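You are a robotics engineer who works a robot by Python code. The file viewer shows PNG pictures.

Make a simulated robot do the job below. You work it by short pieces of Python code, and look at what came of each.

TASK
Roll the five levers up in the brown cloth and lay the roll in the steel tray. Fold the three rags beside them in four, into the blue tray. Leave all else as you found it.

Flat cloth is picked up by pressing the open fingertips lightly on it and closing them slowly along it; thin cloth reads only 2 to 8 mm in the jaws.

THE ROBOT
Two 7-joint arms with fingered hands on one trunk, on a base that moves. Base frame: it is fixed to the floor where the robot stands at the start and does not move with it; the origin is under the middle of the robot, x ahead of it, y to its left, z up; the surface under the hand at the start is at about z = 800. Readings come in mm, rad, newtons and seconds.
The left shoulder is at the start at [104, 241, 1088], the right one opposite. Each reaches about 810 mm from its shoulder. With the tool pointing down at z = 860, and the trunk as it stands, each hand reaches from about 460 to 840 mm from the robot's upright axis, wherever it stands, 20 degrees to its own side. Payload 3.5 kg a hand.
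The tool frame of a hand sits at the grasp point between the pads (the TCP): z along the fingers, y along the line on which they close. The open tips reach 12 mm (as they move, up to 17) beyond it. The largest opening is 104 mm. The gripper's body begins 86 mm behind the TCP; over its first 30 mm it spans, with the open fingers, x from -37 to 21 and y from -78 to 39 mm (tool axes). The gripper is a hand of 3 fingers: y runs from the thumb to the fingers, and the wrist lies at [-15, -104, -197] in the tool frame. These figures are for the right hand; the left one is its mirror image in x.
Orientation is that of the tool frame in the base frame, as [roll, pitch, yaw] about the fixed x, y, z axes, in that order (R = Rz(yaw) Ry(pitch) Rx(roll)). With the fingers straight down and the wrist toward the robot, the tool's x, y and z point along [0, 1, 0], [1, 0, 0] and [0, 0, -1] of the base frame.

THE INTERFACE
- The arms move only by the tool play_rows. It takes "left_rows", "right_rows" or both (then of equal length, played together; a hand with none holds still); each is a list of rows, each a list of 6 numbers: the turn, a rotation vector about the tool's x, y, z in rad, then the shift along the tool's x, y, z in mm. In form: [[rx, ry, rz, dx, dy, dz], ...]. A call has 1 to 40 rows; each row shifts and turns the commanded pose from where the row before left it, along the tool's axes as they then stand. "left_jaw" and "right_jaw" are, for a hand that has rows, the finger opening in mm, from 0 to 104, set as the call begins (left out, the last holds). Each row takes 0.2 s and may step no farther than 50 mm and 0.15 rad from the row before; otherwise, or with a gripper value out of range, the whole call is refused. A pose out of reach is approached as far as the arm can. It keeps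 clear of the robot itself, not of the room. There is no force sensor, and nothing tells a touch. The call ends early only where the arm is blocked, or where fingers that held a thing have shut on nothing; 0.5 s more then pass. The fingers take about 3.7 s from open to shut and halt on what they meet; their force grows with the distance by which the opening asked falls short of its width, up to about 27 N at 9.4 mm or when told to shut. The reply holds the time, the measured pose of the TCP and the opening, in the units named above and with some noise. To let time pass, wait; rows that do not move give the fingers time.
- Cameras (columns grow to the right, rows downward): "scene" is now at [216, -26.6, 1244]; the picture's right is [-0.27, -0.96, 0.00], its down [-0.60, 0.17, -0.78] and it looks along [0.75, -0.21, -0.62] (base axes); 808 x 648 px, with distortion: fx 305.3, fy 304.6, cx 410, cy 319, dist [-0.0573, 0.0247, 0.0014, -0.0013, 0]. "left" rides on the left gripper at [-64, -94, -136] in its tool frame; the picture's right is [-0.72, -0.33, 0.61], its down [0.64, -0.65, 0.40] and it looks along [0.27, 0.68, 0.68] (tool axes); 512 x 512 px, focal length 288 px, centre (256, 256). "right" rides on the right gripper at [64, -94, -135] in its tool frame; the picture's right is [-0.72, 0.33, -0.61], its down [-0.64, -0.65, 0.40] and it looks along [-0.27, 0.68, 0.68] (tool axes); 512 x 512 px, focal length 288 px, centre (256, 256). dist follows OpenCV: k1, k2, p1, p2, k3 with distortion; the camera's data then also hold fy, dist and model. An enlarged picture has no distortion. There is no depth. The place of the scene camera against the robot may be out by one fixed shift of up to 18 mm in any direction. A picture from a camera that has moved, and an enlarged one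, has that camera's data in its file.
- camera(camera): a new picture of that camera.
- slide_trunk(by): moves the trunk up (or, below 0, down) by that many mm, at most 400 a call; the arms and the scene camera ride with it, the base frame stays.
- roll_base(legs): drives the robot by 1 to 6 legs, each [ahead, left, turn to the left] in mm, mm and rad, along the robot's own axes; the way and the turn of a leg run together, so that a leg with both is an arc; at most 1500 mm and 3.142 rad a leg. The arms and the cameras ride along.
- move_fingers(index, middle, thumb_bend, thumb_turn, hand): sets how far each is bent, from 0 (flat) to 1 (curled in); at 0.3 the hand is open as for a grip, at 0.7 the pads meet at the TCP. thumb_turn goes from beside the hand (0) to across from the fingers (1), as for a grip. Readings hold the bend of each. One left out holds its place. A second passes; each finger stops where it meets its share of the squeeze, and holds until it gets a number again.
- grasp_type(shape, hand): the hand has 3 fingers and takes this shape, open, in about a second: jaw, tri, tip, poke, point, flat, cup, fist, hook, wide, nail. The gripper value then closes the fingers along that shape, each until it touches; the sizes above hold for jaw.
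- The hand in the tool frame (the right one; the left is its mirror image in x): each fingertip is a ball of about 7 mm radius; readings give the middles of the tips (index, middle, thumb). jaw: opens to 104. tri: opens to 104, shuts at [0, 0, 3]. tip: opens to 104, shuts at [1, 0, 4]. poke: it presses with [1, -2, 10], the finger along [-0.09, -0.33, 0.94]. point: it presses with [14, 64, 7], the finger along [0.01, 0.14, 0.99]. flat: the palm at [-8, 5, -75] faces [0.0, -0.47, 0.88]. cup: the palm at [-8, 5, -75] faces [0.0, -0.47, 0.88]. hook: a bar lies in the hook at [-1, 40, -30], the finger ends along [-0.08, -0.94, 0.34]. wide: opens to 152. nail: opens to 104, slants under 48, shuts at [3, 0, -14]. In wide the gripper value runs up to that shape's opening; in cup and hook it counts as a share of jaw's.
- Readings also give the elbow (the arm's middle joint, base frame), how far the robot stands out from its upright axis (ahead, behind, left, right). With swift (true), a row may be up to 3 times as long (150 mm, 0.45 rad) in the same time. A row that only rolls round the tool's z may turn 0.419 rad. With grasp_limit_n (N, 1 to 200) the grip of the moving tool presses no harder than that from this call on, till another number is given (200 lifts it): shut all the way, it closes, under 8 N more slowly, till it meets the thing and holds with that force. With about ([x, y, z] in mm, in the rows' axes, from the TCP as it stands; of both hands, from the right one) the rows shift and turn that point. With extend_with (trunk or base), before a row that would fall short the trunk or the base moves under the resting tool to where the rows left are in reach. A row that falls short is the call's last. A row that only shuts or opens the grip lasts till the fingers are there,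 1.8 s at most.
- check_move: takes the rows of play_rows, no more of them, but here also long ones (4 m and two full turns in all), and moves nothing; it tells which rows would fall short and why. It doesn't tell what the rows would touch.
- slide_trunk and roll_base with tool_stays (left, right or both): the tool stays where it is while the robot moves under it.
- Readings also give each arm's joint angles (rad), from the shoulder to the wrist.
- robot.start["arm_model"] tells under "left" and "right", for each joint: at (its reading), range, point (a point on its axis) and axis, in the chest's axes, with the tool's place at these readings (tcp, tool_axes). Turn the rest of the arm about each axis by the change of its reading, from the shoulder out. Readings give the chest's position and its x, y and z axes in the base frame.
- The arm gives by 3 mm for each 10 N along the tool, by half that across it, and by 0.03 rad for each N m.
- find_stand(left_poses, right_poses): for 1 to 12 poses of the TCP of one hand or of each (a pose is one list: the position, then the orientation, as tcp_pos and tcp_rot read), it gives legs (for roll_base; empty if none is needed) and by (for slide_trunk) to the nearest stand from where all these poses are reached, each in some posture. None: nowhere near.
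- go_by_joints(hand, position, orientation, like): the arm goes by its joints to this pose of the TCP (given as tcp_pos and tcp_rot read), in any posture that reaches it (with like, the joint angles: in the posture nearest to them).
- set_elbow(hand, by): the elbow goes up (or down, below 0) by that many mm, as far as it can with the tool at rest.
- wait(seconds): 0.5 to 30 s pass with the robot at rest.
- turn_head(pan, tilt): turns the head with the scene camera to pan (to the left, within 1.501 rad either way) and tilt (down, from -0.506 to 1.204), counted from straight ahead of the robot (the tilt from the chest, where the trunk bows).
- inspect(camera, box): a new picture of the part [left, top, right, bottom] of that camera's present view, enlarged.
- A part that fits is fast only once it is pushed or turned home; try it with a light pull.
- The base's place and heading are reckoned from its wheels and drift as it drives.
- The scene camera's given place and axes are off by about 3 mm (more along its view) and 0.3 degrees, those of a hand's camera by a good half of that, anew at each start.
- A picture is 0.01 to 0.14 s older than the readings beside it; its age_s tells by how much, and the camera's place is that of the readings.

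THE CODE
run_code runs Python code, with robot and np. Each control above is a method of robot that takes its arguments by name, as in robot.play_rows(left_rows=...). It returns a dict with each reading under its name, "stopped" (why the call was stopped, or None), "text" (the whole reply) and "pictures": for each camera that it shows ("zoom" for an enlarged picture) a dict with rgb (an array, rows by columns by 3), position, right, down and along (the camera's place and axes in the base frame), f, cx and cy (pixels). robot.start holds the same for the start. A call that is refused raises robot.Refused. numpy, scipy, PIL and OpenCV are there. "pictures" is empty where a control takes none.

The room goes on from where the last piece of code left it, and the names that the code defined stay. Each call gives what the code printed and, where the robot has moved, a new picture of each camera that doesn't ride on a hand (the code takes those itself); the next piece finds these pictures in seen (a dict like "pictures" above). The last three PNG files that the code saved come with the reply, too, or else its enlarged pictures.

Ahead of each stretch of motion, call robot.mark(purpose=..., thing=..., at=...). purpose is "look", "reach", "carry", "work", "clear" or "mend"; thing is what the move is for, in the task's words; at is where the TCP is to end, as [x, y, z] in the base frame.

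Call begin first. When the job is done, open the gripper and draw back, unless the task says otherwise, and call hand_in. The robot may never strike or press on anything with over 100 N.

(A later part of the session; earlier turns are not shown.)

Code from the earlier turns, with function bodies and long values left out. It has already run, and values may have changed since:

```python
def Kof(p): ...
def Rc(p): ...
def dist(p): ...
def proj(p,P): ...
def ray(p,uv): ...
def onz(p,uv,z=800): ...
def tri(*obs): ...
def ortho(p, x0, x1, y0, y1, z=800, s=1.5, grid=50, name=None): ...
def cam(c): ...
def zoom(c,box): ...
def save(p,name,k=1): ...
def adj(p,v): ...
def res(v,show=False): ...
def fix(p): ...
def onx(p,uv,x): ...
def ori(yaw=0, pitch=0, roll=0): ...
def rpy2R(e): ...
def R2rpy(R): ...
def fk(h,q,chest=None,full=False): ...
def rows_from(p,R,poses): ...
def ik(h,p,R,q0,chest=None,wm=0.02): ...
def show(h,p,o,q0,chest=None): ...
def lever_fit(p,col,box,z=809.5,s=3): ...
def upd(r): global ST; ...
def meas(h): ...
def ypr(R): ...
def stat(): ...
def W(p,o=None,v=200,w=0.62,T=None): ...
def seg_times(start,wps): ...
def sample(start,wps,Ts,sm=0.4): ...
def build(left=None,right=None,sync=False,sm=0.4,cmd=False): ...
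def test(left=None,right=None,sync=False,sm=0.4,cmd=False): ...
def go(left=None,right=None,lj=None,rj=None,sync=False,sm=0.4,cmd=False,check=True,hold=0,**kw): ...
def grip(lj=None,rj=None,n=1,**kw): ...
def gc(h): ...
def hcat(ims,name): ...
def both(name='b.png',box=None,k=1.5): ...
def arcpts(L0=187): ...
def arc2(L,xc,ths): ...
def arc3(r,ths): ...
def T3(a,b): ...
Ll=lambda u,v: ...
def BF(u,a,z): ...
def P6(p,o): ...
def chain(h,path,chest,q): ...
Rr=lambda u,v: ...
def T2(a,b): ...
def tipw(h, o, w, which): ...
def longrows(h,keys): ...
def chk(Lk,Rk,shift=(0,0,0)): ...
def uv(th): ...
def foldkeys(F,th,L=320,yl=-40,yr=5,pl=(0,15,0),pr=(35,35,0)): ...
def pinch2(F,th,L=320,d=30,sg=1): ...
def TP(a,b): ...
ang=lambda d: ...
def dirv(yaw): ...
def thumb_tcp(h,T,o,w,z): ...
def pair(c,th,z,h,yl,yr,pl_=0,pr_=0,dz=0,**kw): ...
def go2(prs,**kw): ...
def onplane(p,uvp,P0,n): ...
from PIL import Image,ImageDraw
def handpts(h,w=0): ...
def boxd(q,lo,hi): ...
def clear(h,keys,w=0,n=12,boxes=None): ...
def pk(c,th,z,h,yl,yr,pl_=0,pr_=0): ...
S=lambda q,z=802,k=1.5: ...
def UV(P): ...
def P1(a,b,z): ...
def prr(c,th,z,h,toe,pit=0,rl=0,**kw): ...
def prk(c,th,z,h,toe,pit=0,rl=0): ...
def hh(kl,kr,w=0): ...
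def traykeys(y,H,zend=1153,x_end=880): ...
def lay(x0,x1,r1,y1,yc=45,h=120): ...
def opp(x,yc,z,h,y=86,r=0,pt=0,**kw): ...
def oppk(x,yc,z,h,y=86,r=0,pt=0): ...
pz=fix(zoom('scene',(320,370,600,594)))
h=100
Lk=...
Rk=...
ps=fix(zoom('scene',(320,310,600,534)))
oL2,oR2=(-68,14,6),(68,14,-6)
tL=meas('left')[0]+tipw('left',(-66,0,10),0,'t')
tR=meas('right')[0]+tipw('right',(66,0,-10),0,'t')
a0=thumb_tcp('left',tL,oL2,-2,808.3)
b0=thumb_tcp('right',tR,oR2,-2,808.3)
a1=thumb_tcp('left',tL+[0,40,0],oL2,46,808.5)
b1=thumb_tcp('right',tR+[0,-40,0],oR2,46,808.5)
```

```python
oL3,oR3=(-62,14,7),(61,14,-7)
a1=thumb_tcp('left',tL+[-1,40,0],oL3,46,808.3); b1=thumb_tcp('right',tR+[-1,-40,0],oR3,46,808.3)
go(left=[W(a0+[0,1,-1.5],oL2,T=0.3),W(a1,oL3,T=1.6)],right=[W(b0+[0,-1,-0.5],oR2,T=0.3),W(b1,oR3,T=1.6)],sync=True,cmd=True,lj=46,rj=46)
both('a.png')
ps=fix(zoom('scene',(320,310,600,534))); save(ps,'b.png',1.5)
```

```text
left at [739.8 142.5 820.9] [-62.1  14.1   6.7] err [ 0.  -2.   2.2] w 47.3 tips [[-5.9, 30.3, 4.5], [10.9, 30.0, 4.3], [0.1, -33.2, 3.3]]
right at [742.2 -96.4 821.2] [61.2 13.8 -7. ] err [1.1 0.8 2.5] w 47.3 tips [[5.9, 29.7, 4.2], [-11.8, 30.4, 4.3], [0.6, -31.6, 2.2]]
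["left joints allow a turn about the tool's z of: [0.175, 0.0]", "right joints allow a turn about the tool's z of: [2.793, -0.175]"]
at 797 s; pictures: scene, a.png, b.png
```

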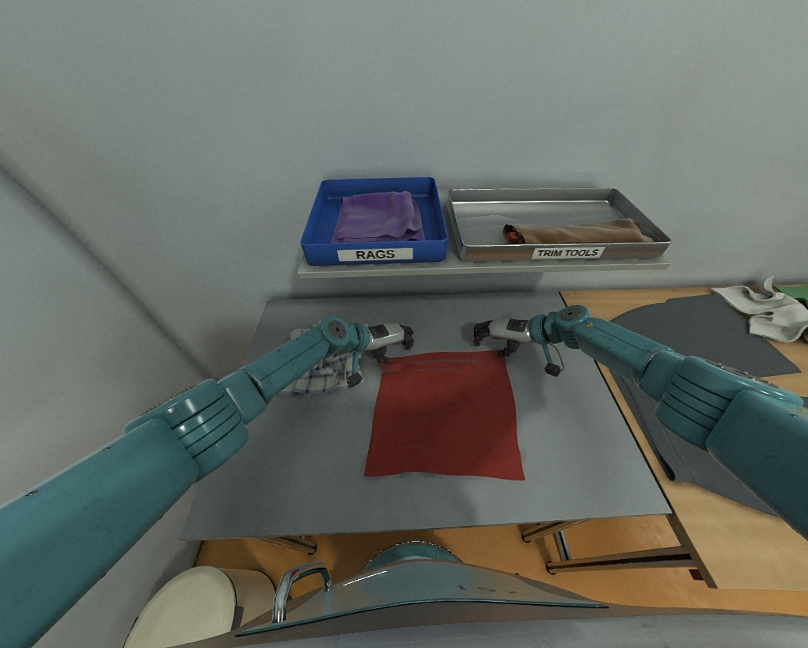

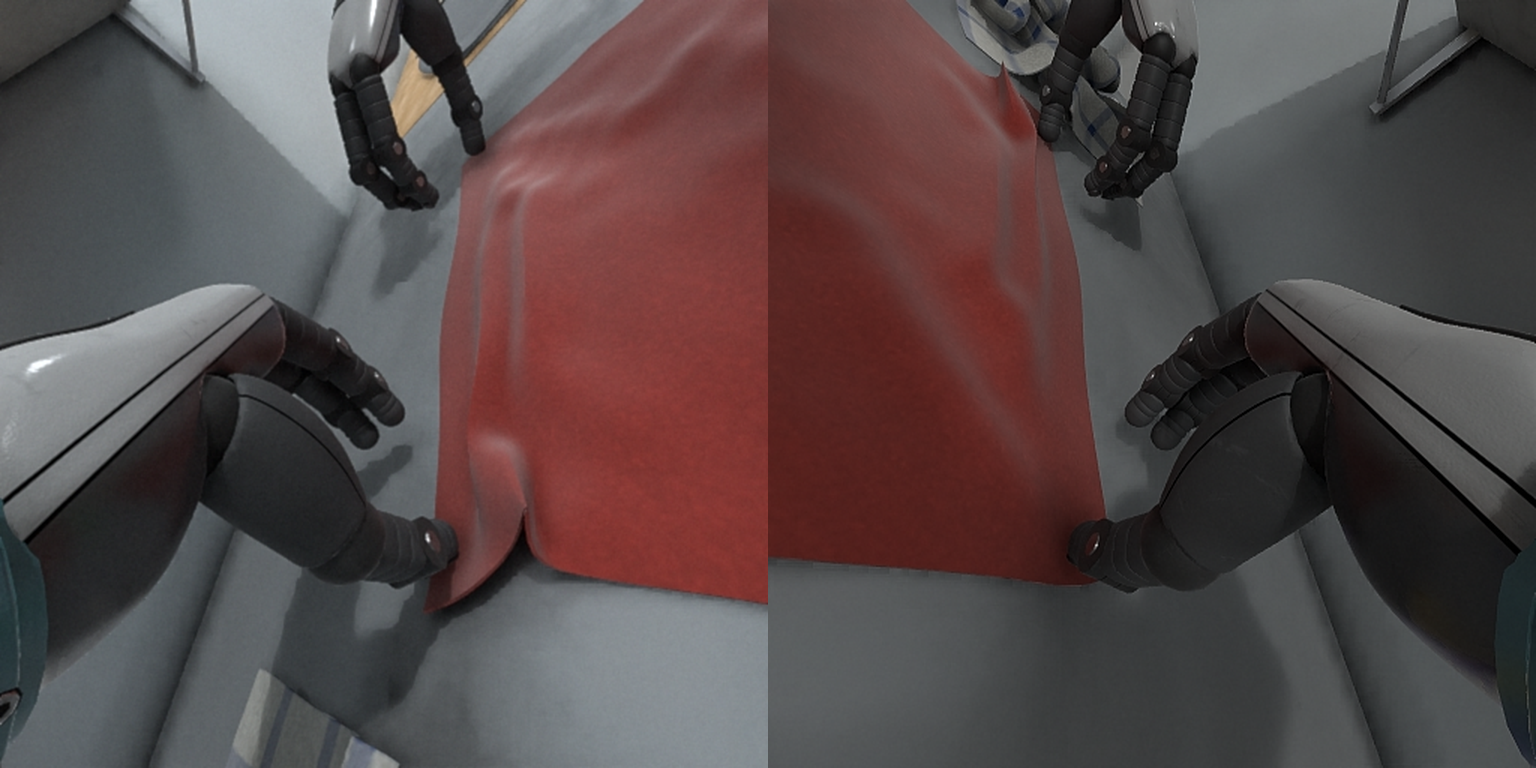

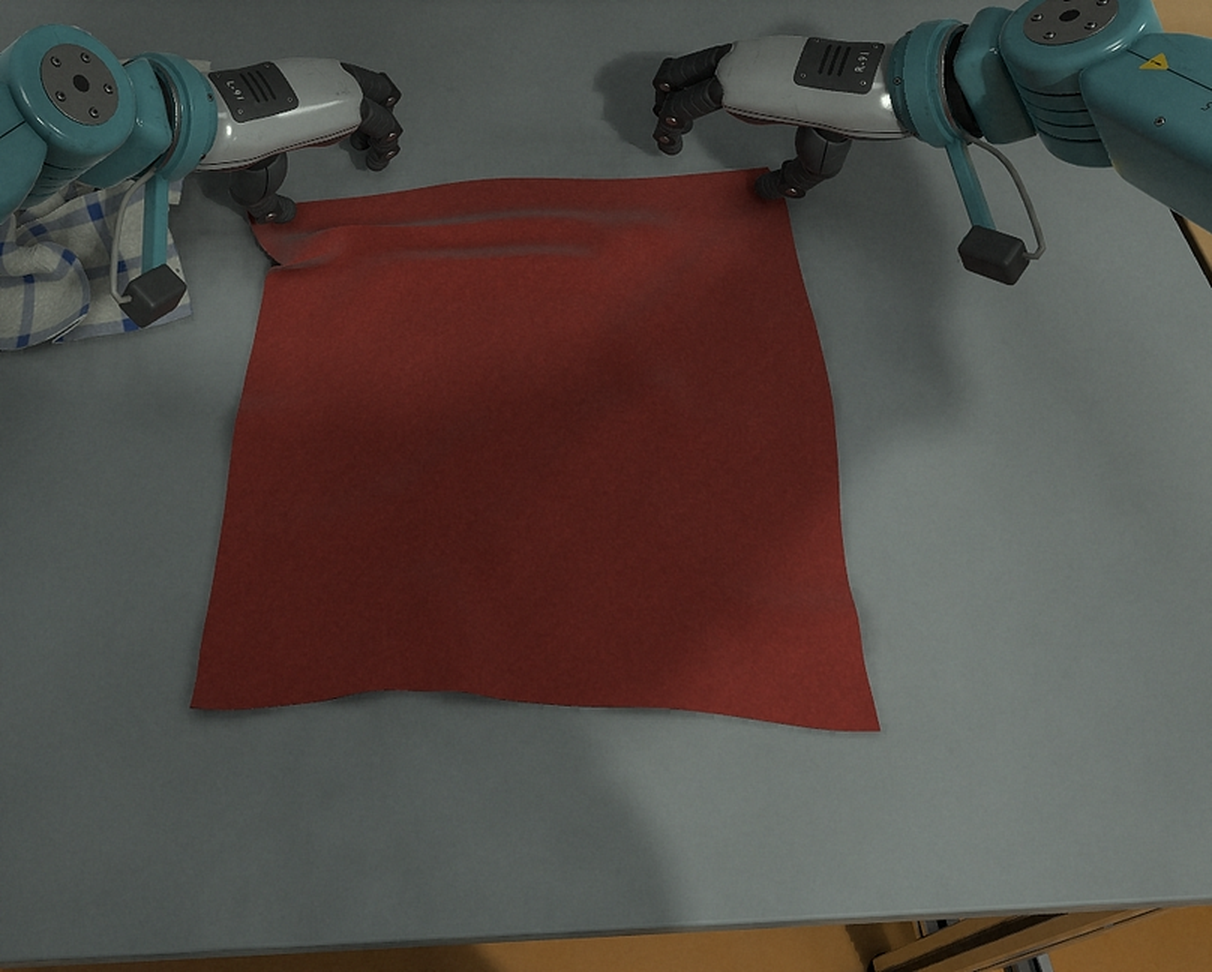

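```python
I=ortho(ps,400,780,-160,240,z=802,s=2.4,name='a.png')
pl,pr=cam('left'),cam('right')
print('NL',S((191,709)),'NR',S((880,731)),'FL',onz(pl,np.array((424,612))/1.5,803),'FR',S((768,168)), 'pleat',tri((pl,np.array((524,507))/1.5),(pr,np.array((1004-768,65))/1.5)),onz(pl,np.array((547,567))/1.5,802))
```

```text
NL [457.1 212.2 802. ] NR [ 430.9 -101.9  802. ] FL [[735.6 191.  803. ]] FR [ 744.2 -129.8  802. ] pleat (array([681.1, 167.4, 819.6]), array([1.3, 1.3])) [[687.5 178.1 802. ]]
at 797 s; pictures: a.png
```

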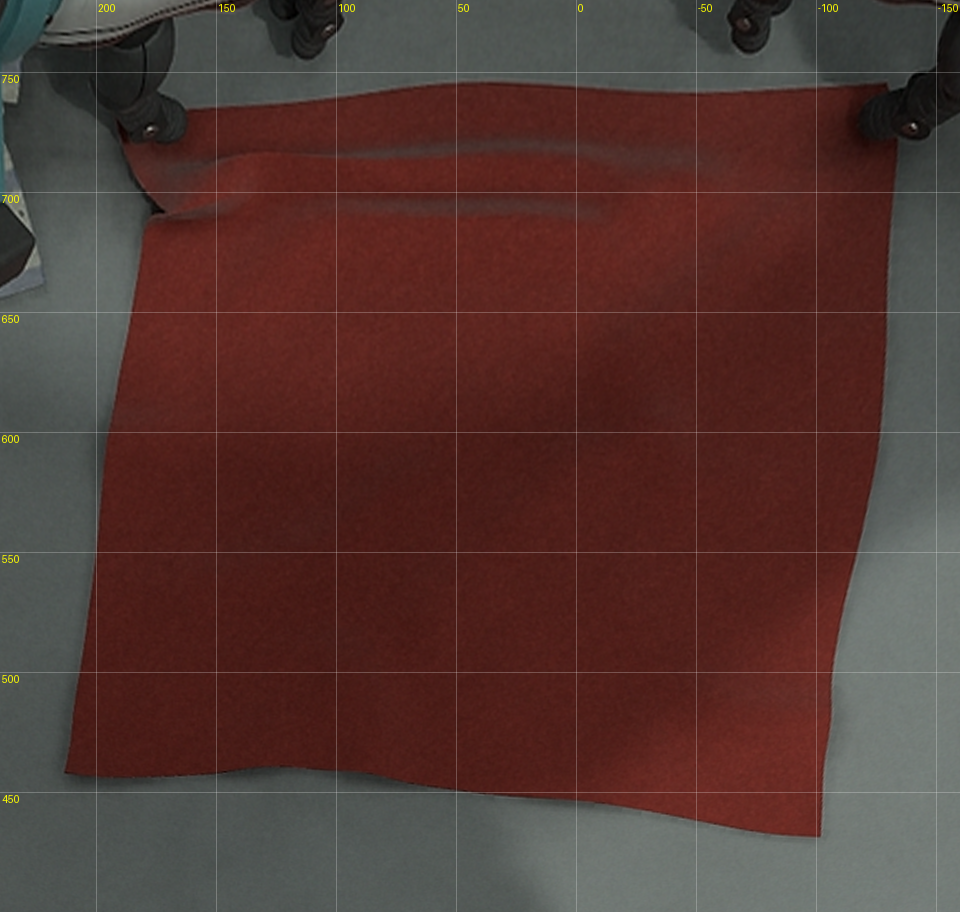

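```python
C1=np.array([600.5,33.5]); TH1=-4.4; H1=137
def foldkeys(cf,th,toe,h=H1):
    u,v=uv(th); cf=np.array([cf[0],cf[1],0.])
    return [prk(cf+185*u,th,985,h,toe,38),prk(cf+170*u,th,950,h,toe,38),prk(cf+125*u,th,920,h,toe,38),prk(cf+60*u,th,865,h,toe,28),prk(cf+15*u,th,824,h,toe,15)]
for th,cf,toe in ((10,(490,40),5),(20,(500,30),5),(30,(505,20),8),(40,(515,10),15)):
    K=[prk(C1,TH1,850,H1,4),prk(C1,TH1,809,H1,4),prk(C1,TH1,900,H1,4,5),prk(C1+[10,0],th*.4,985,H1,toe,25)]+foldkeys(cf,th,toe)
    u,v=uv(th); c2=np.array([*cf,0])+72*u
    K2=[prk(np.array([*cf,0])+10*u,th,880,H1,toe,10),prk(c2,th-50,880,95,16,0,4),prk(c2,th-90,850,55,16,0,5.5),prk(c2,th-90,810,47,16,0,5.5),prk(c2,th-90,965,47,16,0,5.5),prk((570,100),(th-90)/2,1010,47,16,8,5.5),prk((570,130),0,1100,47,16,15,5.5)]
    KK=K+K2
    print(th,clear('left',[k[0] for k in K]),clear('right',[k[1] for k in K]),[hh(*k,46) for k in K2]); print('   ',chk([k[0] for k in KK],[k[1] for k in KK])[:420].split('left fingertips')[0].replace('\n',' | '))
```

```text
10 (64, 5, array([648., 207., 985.])) (27, 8, array([696., -63., 985.])) [123, 93, 20, 4, 4, 14, 23]
    every row is in reach | 
20 (81, 5, array([627., 222., 985.])) (12, 8, array([712., -42., 985.])) [123, 93, 20, 4, 4, 14, 23]
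    left hand would fall short: row 10 (row 10: the arm would meet the robot's body; short by 25.0 mm and 0.035 rad; another posture of the arm reaches the last pose; with extend_with the robot looks for a place from which the rows are in reach) | 
30 (92, 8, array([603., 169., 923.])) (9, 8, array([699., -40., 985.])) [136, 93, 20, 4, 4, 14, 23]
    left hand would fall short: row 10, 11 (row 10: the arm would meet the robot's body; short by 47.0 mm and 0.07 rad; another posture of the arm reaches the last pose; with extend_with the robot looks for a place from which the rows are in reach) | 
40 (94, 8, array([601., 169., 923.])) (-1, 11, array([745.,  24., 985.])) [166, 93, 20, 4, 4, 14, 23]
    left hand would fall short: row 10, 11 (row 10: the arm would meet the robot's body; short by 56.0 mm and 0.07 rad; another posture of the arm reaches the last pose; with extend_with the robot looks for a place from which the rows are in reach) |
at 797 s; pictures: scene
```

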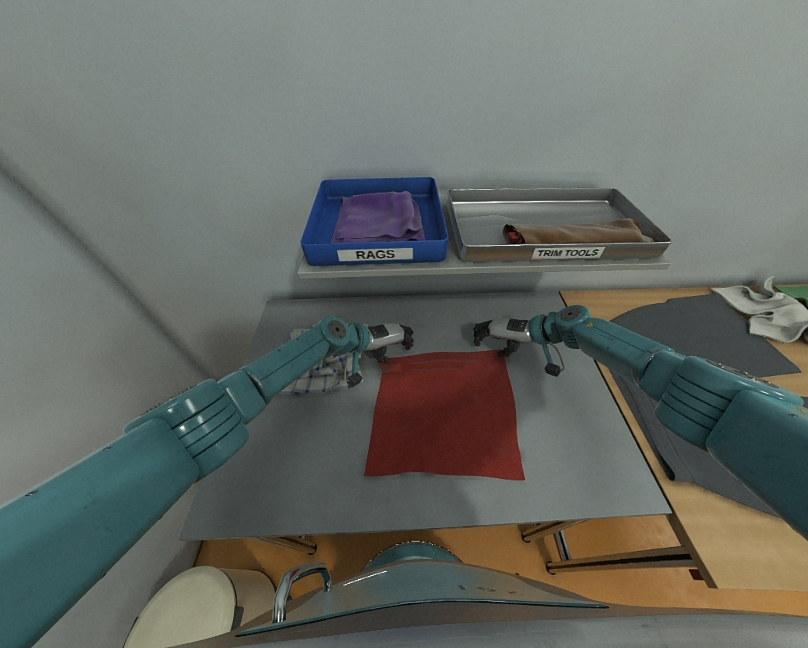

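```python
def foldkeys(cf,th,toe,h=H1):
    u,v=uv(th); cf=np.array([cf[0],cf[1],0.])
    return [prk(cf+185*u,th,968,h,toe,38),prk(cf+172*u,th,948,h,toe,38),prk(cf+125*u,th,918,h,toe,38),prk(cf+60*u,th,865,h,toe,28),prk(cf+15*u,th,824,h,toe,15)]
for th,cf,toe,dd in ((12,(505,25),5,0),(12,(505,25),5,-20),(5,(505,25),5,20),(15,(515,25),6,0)):
    K=[prk(C1,TH1,850,H1,4),prk(C1,TH1,809,H1,4),prk(C1,TH1,900,H1,4,5),prk(C1+[10,0],th*.4,965,H1,toe,25)]+foldkeys(cf,th,toe)
    u,v=uv(th); c2=np.array([*cf,0])+(72+dd)*u
    K2=[prk(np.array([*cf,0])+10*u,th,880,H1,toe,10),prk(c2,th-50,880,95,16,0,4),prk(c2,th-90,850,55,16,0,5.5),prk(c2,th-90,810,47,16,0,5.5),prk(c2,th-90,965,47,16,0,5.5),prk((570,100),(th-90)/2,1010,47,16,8,5.5),prk((570,130),0,1100,47,16,15,5.5)]
    KK=K+K2
    print(th,clear('left',[k[0] for k in K]),clear('right',[k[1] for k in K])); print('   ',chk([k[0] for k in KK],[k[1] for k in KK])[:420].split('left fingertips')[0].replace('\n',' | '))
robot.mark(purpose='reach',thing='red rag',at=[611,170,809])
pl0,pr0=meas('left')[0],meas('right')[0]
a,b=prr(C1,TH1,850,H1,8,3,v=170); a2,b2=prr(C1,TH1,823,H1,3,0,v=70)
go(left=[W(pl0+[-8,2,24],(-58,12,6),v=80),a,a2],right=[W(pr0+[-8,-2,24],(56,12,-6),v=80),b,b2],sync=True,cmd=True)
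both('a.png')
ps=fix(zoom('scene',(320,310,600,534))); save(ps,'b.png',1.5)
```

```text
12 (68, 5, array([657., 197., 968.])) (31, 8, array([714., -71., 968.]))
    left hand would fall short: row 13 (row 13: the arm is stretched; short by 20.0 mm and 0.0 rad; another posture of the arm reaches the last pose; with extend_with the robot looks for a place from which the rows are in reach) | 
12 (68, 5, array([657., 197., 968.])) (31, 8, array([714., -71., 968.]))
    every row is in reach | 
5 (56, 5, array([677., 178., 968.])) (38, 8, array([701., -95., 968.]))
    left hand would fall short: row 12, 13, 14 (row 12: the arm is stretched; short by 20.0 mm and 0.192 rad; another posture of the arm reaches the last pose; with extend_with the robot looks for a place from which the rows are in reach) | 
15 (67, 5, array([658., 205., 968.])) (28, 8, array([720., -63., 968.]))
    left hand would fall short: row 13 (row 13: the arm is stretched; short by 19.0 mm and 0.0 rad; another posture of the arm reaches the last pose; with extend_with the robot looks for a place from which the rows are in reach) | 
left at [611.  169.9 823.2] [-7.6  0.1  0.1] err [-0.  -0.2  0.2] w 46.2 tips [[-5.9, 30.3, 4.5], [10.9, 30.0, 4.3], [-0.1, -30.8, 3.6]]
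right at [ 591.  -103.6  823.3] [-1.3  0.  -0.1] err [ 1.  -0.5  0.3] w 46.4 tips [[5.9, 29.7, 4.2], [-11.8, 30.4, 4.3], [-0.1, -31.7, 3.3]]
["left joints allow a turn about the tool's z of: [2.094, -1.047]", "right joints allow a turn about the tool's z of: [2.793, -5.934]"]
at 800 s; pictures: scene, a.png, b.png
```

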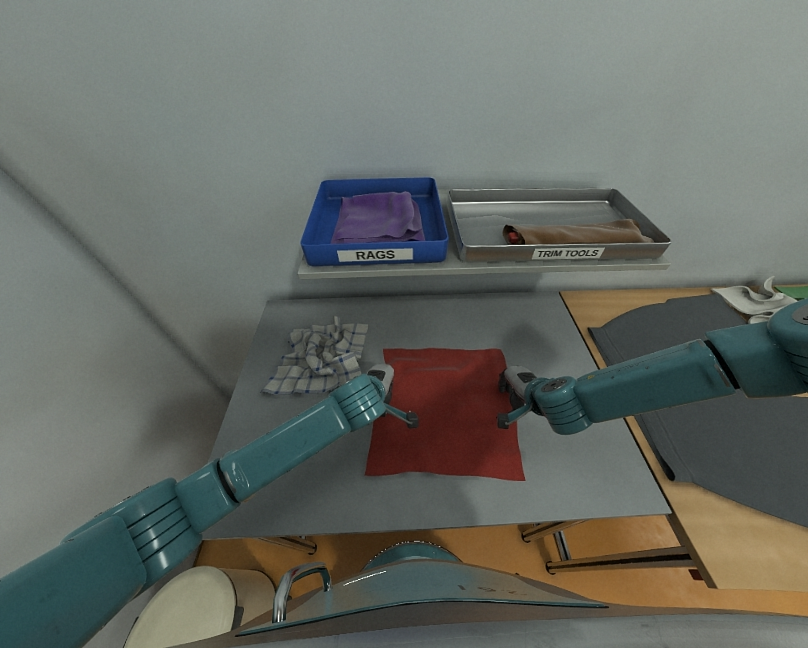

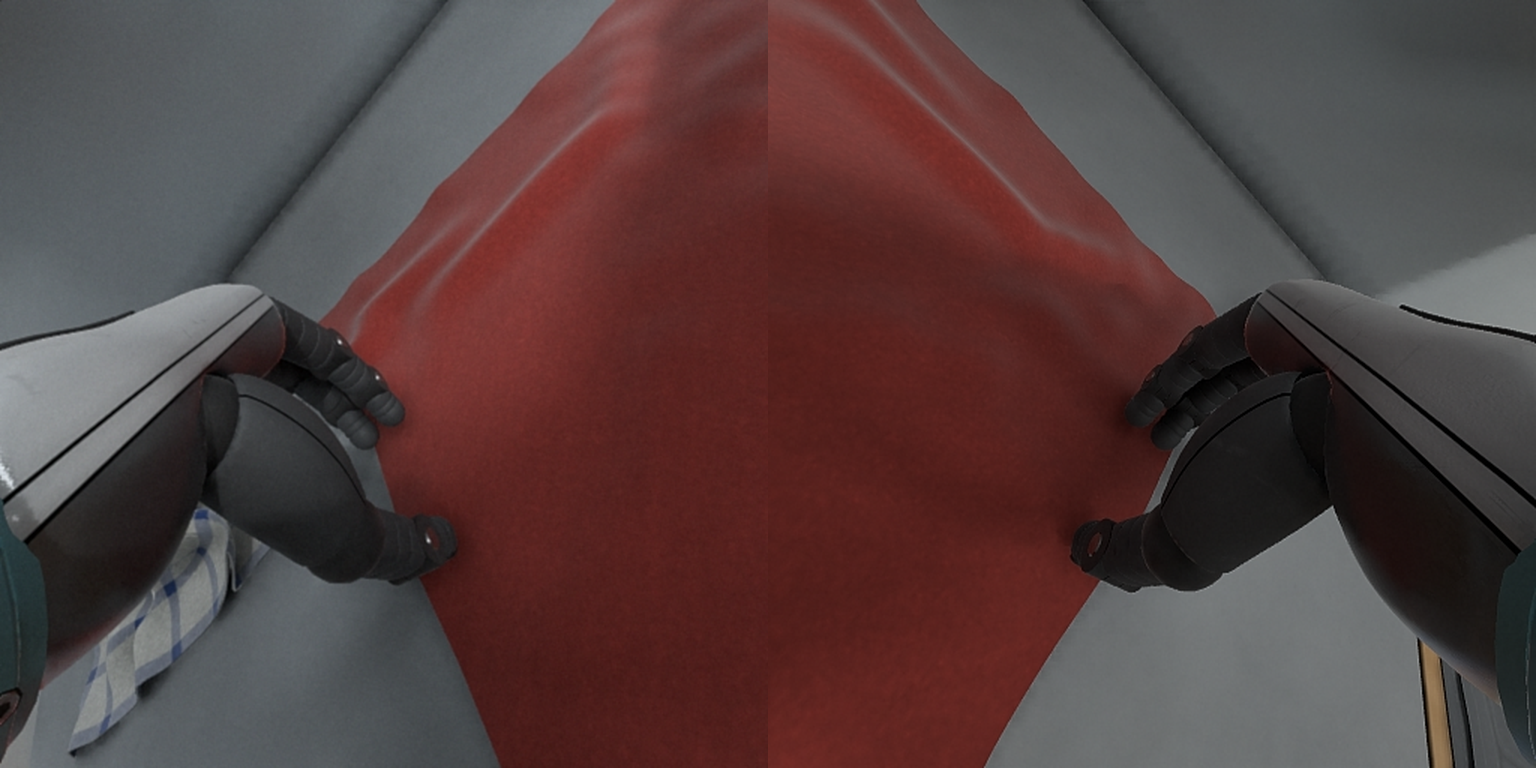

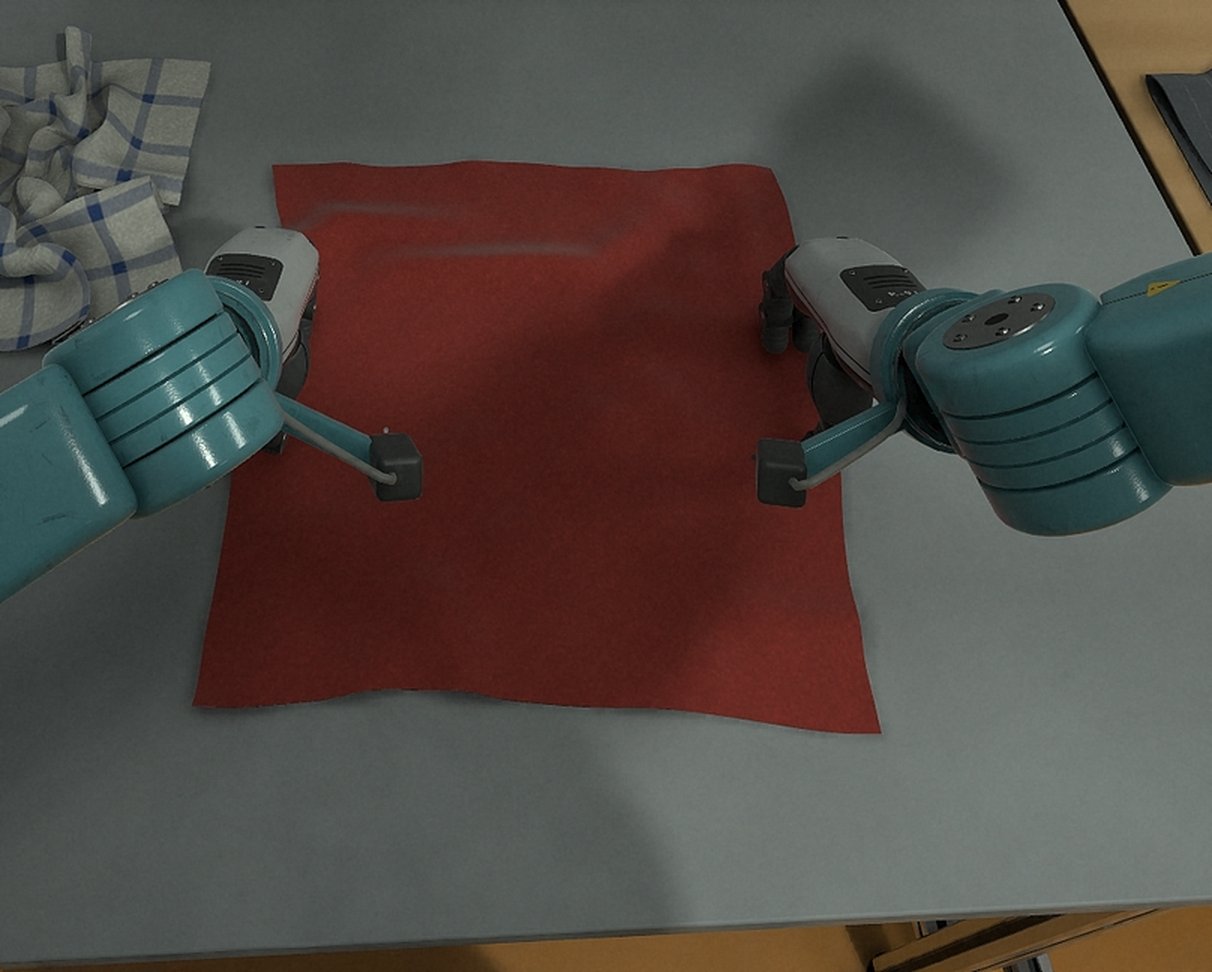

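```python
pl,pr=cam('left'),cam('right')
for q in ((378,455),(420,578),(497,765)): print('L',onz(pl,np.array(q)/1.5,802))
for q in ((1168,455),(1095,582),(985,765)): print('R',onz(pr,(np.array(q)-[768,0])/1.5,802))
print('NL',S((193,706)),'NR',S((881,733)),'FL',S((273,165)),'FR',S((772,168)))
stat()
```

```text
L [[642.4 183.6 802. ]]
L [[582.3 195.2 802. ]]
L [[523.3 202.2 802. ]]
R [[ 624.9 -128.2  802. ]]
R [[ 554.1 -117.2  802. ]]
R [[ 495.4 -106.7  802. ]]
NL [458.6 211.3 802. ] NR [ 430.4 -102.3  802. ] FL [763.  175.6 802. ] FR [ 744.4 -132.5  802. ]
left [611.  169.9 823.2] [-7.6  0.1  0.1] w 46.2 tips [[-5.9, 30.3, 4.5], [10.9, 30.0, 4.3], [-0.1, -30.8, 3.6]] q [0.51, 0.286, -1.061, 1.564, 0.005, -1.15, 0.974] elb [344.0, 423.0, 1049.0]
right [ 591.  -103.6  823.3] [-1.3  0.  -0.1] w 46.4 tips [[5.9, 29.7, 4.2], [-11.8, 30.4, 4.3], [-0.1, -31.7, 3.3]] q [1.361, 0.7, -2.3, 1.803, 0.159, -0.906, 2.026] elb [434.0, -297.0, 1227.0]
t 800.1 base [160.2, 117.2, 0.001] chest [182.4, 120.6, 1311.3] [0.9983, 0.0009, -0.0586] trunk [-405.0, 349.0]
at 800 s; pictures: none, as the robot has not moved
```

```python
C1=np.array([599.7,33.2]); TH1=-4.6; H1=136.5
go2([prr(C1,TH1,815,H1,3,0,v=40),prr(C1,TH1,809.3,H1,3,0,v=25)],cmd=True)
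go2([prr(C1,TH1,809.3,H1,3,0,T=0.8)],lj=24,rj=24,cmd=True)
both('a.png')
ps=fix(zoom('scene',(320,310,600,534))); save(ps,'b.png',1.5)
```

```text
left at [611.2 168.7 812.6] [-7.6  0.3  0. ] err [ 0.6 -0.6  3.3] w 46.4 tips [[-5.9, 30.3, 4.5], [10.9, 30.0, 4.3], [-0.1, -30.8, 3.6]]
right at [ 590.3 -103.5  812.8] [-1.8  0.2 -0.2] err [ 1.5 -0.6  3.5] w 46.9 tips [[5.9, 29.7, 4.2], [-11.8, 30.4, 4.3], [0.4, -31.3, 3.6]]
["left joints allow a turn about the tool's z of: [1.92, -1.047]", "right joints allow a turn about the tool's z of: [2.618, -5.934]"]
left at [611.3 168.5 811.5] [-7.6  0.3  0. ] err [ 0.7 -0.8  2.2] w 16.5 tips [[-5.6, 11.8, 2.5], [11.1, 13.4, 3.2], [0.3, -11.9, 2.3]]
right at [ 591.  -102.9  812.2] [-1.8  0.2 -0.1] err [ 2.2 -0.   2.9] w 14.3 tips [[7.0, 11.9, 3.0], [-10.7, 13.5, 3.4], [0.6, -10.0, 2.3]]
["left joints allow a turn about the tool's z of: [1.92, -1.047]", "right joints allow a turn about the tool's z of: [2.618, -5.934]"]
at 804 s; pictures: scene, a.png, b.png
```

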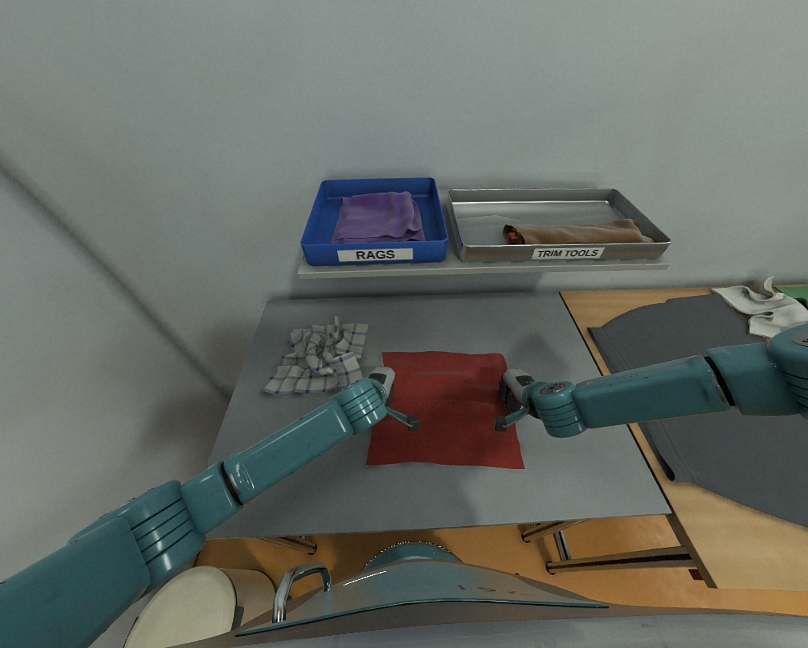

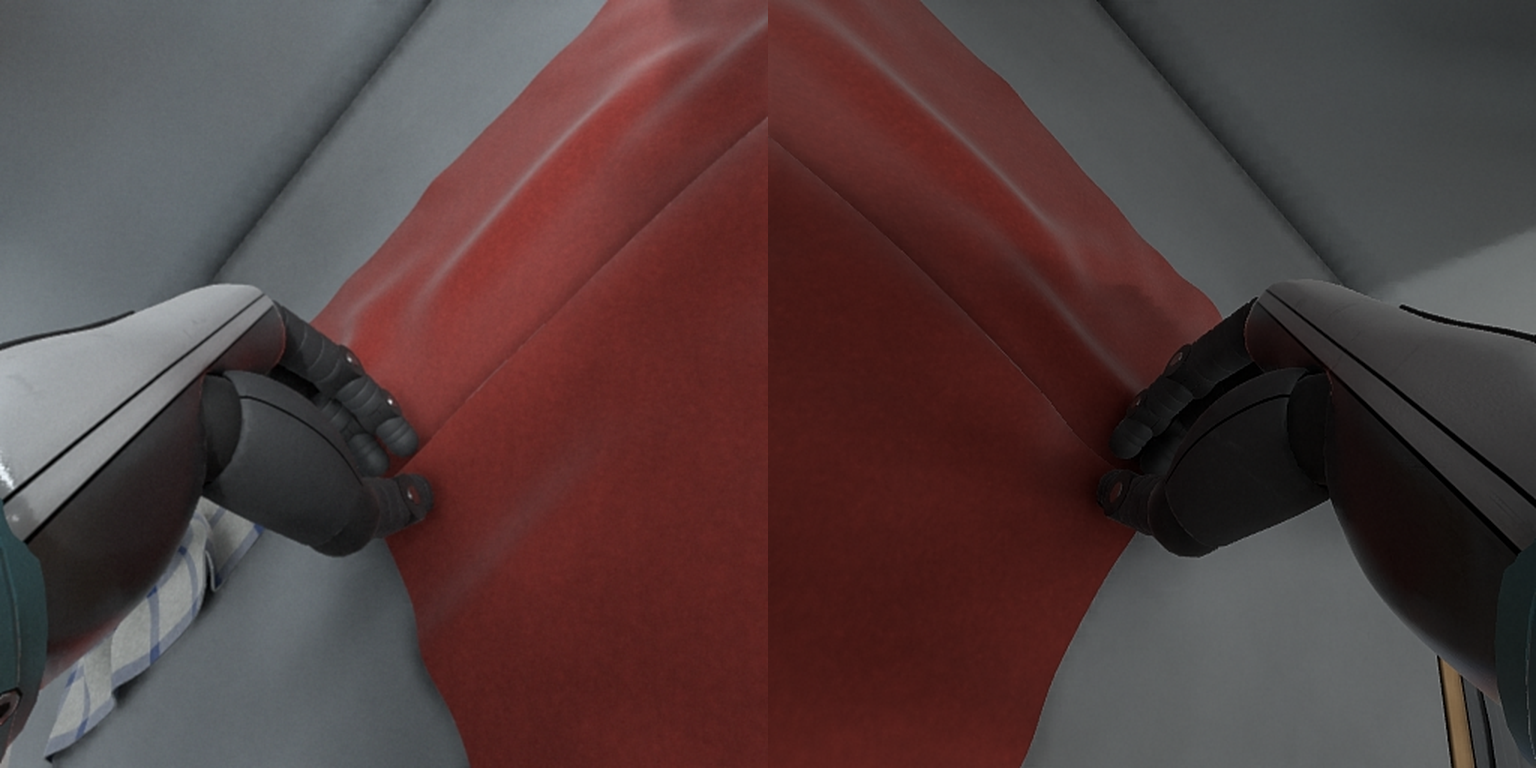

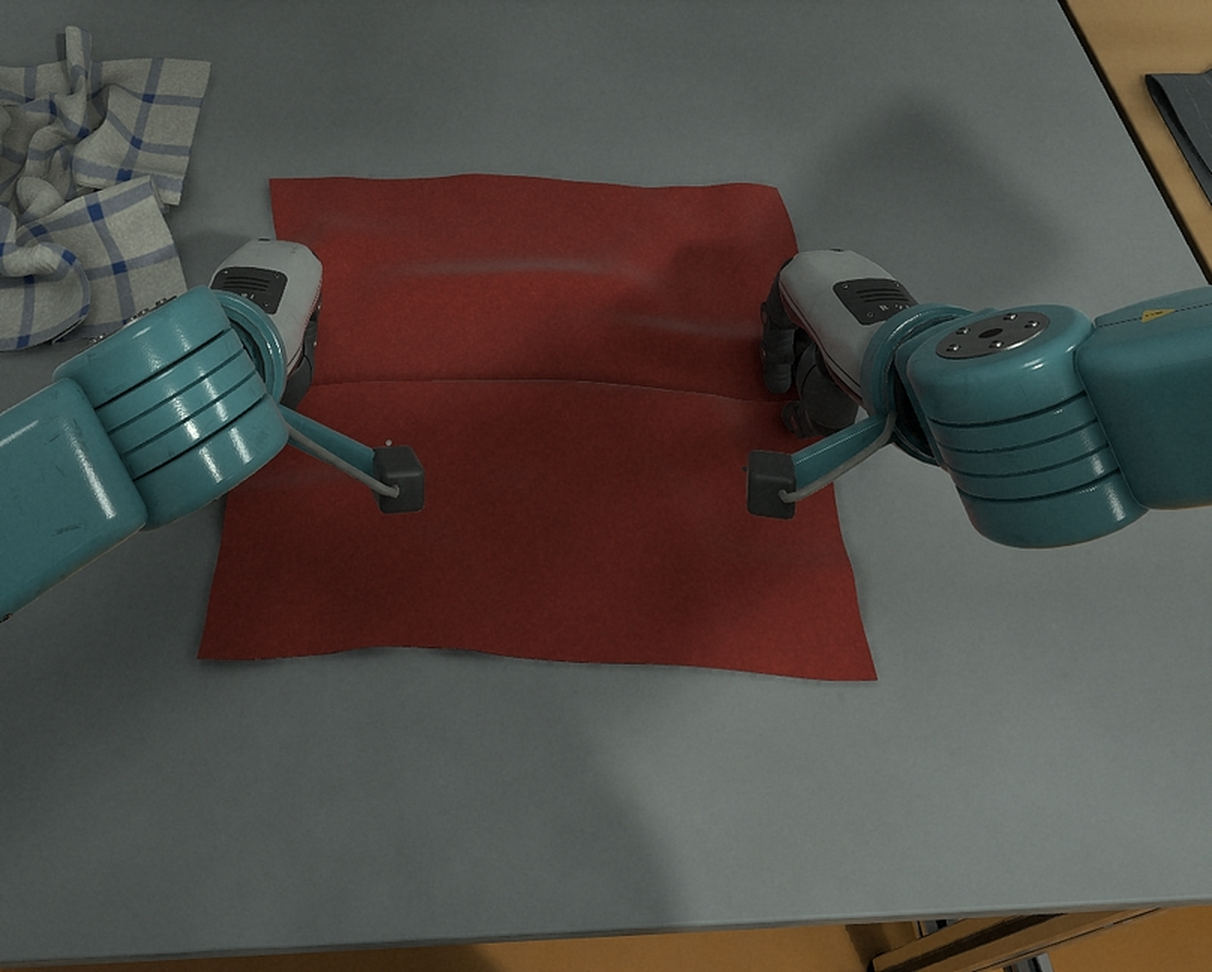

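```python
print('NL',S((198,659)),'NR',S((877,680)),'FL',S((270,179)),'FR',S((777,187)))
go2([prr(C1,TH1,810,H1,3,0,T=1.0)],lj=0,rj=0,cmd=True)
robot.mark(purpose='work',thing='red rag',at=[612,169,865])
go2([prr(C1+[1,0],TH1,865,H1,3,2,v=70)],cmd=True)
both('a.png')
ps=fix(zoom('scene',(320,310,600,534))); save(ps,'b.png',1.5)
```

```text
NL [478.7 210.1 802. ] NR [ 452.4 -107.3  802. ] FL [752.7 177.6 802. ] FR [ 730.3 -131.9  802. ]
left at [611.5 168.5 812.1] [-7.6  0.4 -0.1] err [ 0.9 -0.8  2.1] w 0.2 tips [[-6.6, 5.7, 4.0], [9.6, 4.8, 2.5], [0.2, -3.6, 1.0]]
right at [ 590.5 -103.6  811.6] [-1.8  0.2 -0.1] err [ 1.7 -0.7  1.6] w 3.3 tips [[6.5, 5.1, 2.7], [-10.8, 3.8, 1.7], [-0.9, -1.0, 0.1]]
["left joints allow a turn about the tool's z of: [2.094, -1.047]", "right joints allow a turn about the tool's z of: [2.793, -5.934]"]
STOPPED: stopped in row 5 (left hand): the held thing left the tool; the commanded pose is now the measured one
time_s: 807.5
left_tcp_pos: [612.1, 169.3, 854.6]
left_tcp_rot: [3.115, -0.003, 1.438]
left_width: 0.0
left_shape: jaw
left_bend: [0.68, 0.71, 0.7, 1.0]
left_fingertips: [[-7.1, 4.8, 4.3], [10.6, 2.7, 3.8], [1.1, -2.0, 3.1]]
left_joint angles: [0.517, 0.304, -1.04, 1.672, 0.009, -1.236, 0.955]
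left_elbow: [346.0, 428.0, 1052.0]
right_tcp_pos: [590.4, -103.5, 854.6]
right_tcp_rot: [3.114, 0.002, 1.541]
right_width: 0.0
right_shape: jaw
right_bend: [0.7, 0.71, 0.7, 1.0]
right_fingertips: [[5.4, 3.6, 5.0], [-10.5, 3.1, 4.2], [-0.1, -5.0, 3.2]]
right_joint angles: [1.335, 0.801, -2.169, 1.916, 0.173, -0.988, 1.902]
right_elbow: [415.0, -320.0, 1228.0]
left joints allow a turn about the tool's z of: [2.443, -1.047]
right joints allow a turn about the tool's z of: [2.094, -5.934]
trunk travel left (down, up): [-405.0, 349.0]
robot x, y, heading: [160.2, 117.2, 0.001]
stands out: [500.0, 240.0, 380.0, 520.0]
chest position: [182.7, 120.9, 1311.0]
chest axes: [[0.9983, 0.0009, -0.0589], [-0.0009, 1.0, -0.0001], [0.0589, 0.0002, 0.9983]]
head pan, tilt: [-0.051, 0.85]
stopped in row 5 (left hand): the held thing left the tool; the commanded pose is now the measured one
Traceback (most recent call last):
  File "code242", line 4, in <module>
    go2([prr(C1+[1,0],TH1,865,H1,3,2,v=70)],cmd=True)
    ~~~^^^^^^^^^^^^^^^^^^^^^^^^^^^^^^^^^^^^^^^^^^^^^^
  File "code183", line 5, in go2
    return go(left=[a for a,b in prs],right=[b for a,b in prs],sync=True,**kw)
  File "code11", line 53, in go
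    if r.get('stopped'): print(r['text']);raise RuntimeError('stopped')
                                          ^^^^^^^^^^^^^^^^^^^^^^^^^^^^^
RuntimeError: stopped
at 808 s; pictures: scene
```

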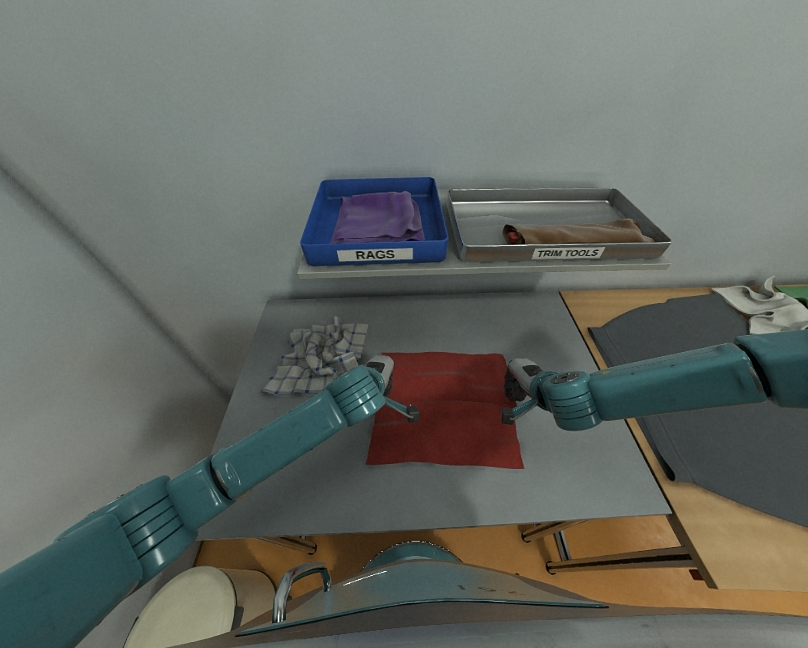

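```python
both('a.png',box=(130,200,370,440))
ps=fix(zoom('scene',(320,310,600,534))); save(ps,'b.png',1.5)
both('c.png')
```

```text
at 810 s; pictures: a.png, b.png, c.png
```

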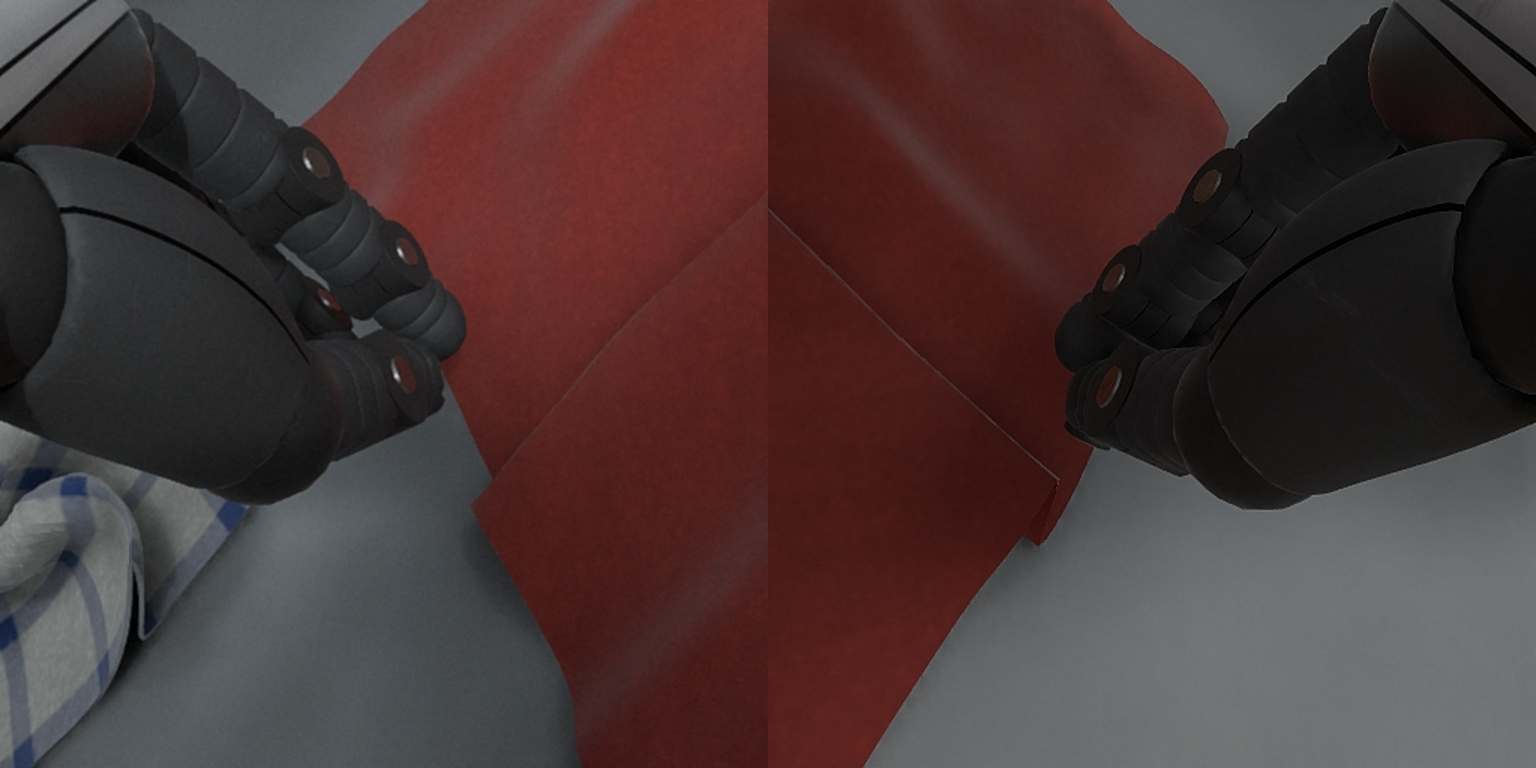

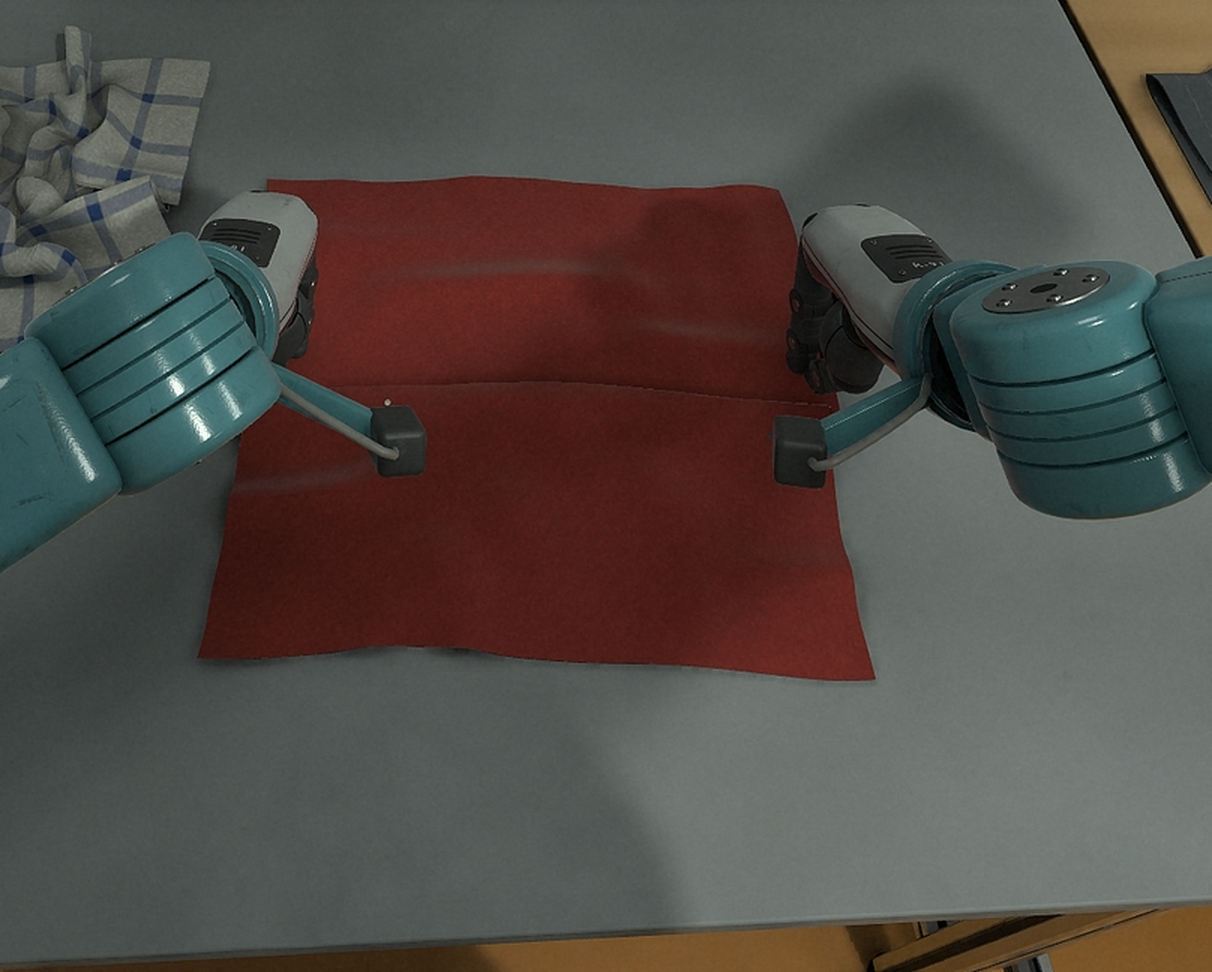

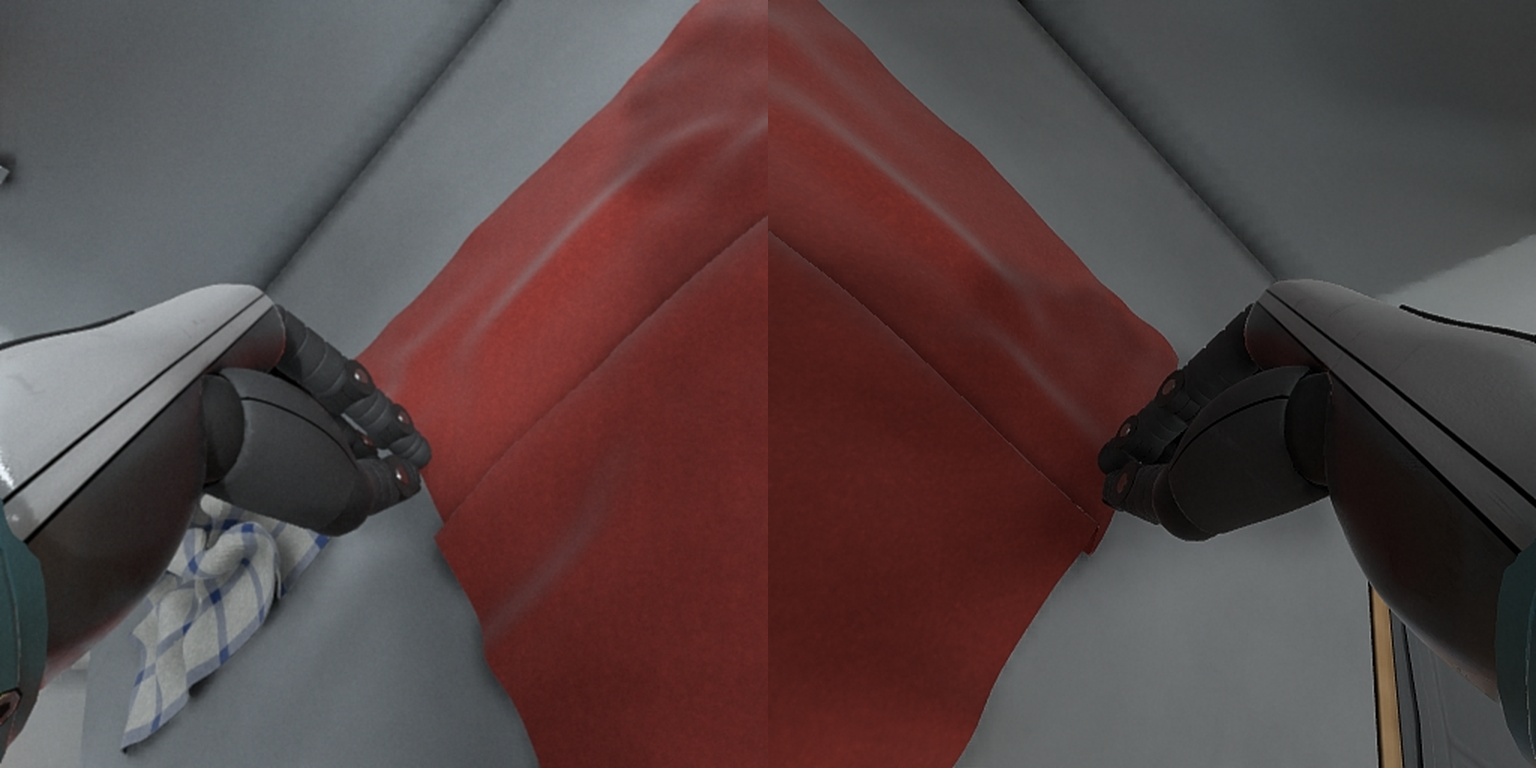

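```python
pl,pr=cam('left'),cam('right')
zr=zoom('right',(190,320,250,390)); zl=zoom('left',(265,320,325,390))
hcat([Image.fromarray(np.clip(zl['rgb']*1.8,0,255).astype(np.uint8)).resize((600,700)),Image.fromarray(np.clip(zr['rgb']*2.2,0,255).astype(np.uint8)).resize((600,700))],'a.png')
print('crest R',tri((ps,np.array((831,406))/1.5),(pr,np.array((1098-768,526))/1.5)))
print('low fold R',onz(pr,np.array((1089-768,557))/1.5,802), 'crest on z', [onz(pr,np.array((1098-768,526))/1.5,z) for z in (804,808,812)])
print('crest L',[onz(pl,np.array((435,541))/1.5,z) for z in (804,808,812)])
print('NL',S((198,658)),'NR',S((875,679)),'FL',S((266,180)),'FR',S((778,190)))
print([S(q) for q in ((330,385),(450,384),(550,382),(700,392),(831,406))])
```

```text
crest R (array([ 594.2, -128.8,  790. ]), array([0.8, 0.8]))
low fold R [[ 573.6 -124.7  802. ]] crest on z [array([[ 587.7, -121.8,  804. ]]), array([[ 585.7, -120. ,  808. ]]), array([[ 583.7, -118.1,  812. ]])]
crest L [array([[606.8, 192.8, 804. ]]), array([[604.6, 191.2, 808. ]]), array([[602.4, 189.6, 812. ]])]
NL [479.4 209.8 802. ] NR [ 453.1 -106.5  802. ] FL [751.9 179.8 802. ] FR [ 727.9 -131.8  802. ]
[array([614.6, 144.1, 802. ]), array([611.7,  79. , 802. ]), array([610. ,  24.5, 802. ]), array([599.8, -55.8, 802. ]), array([ 588.1, -124.4,  802. ])]
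at 810 s; pictures: a.png
```

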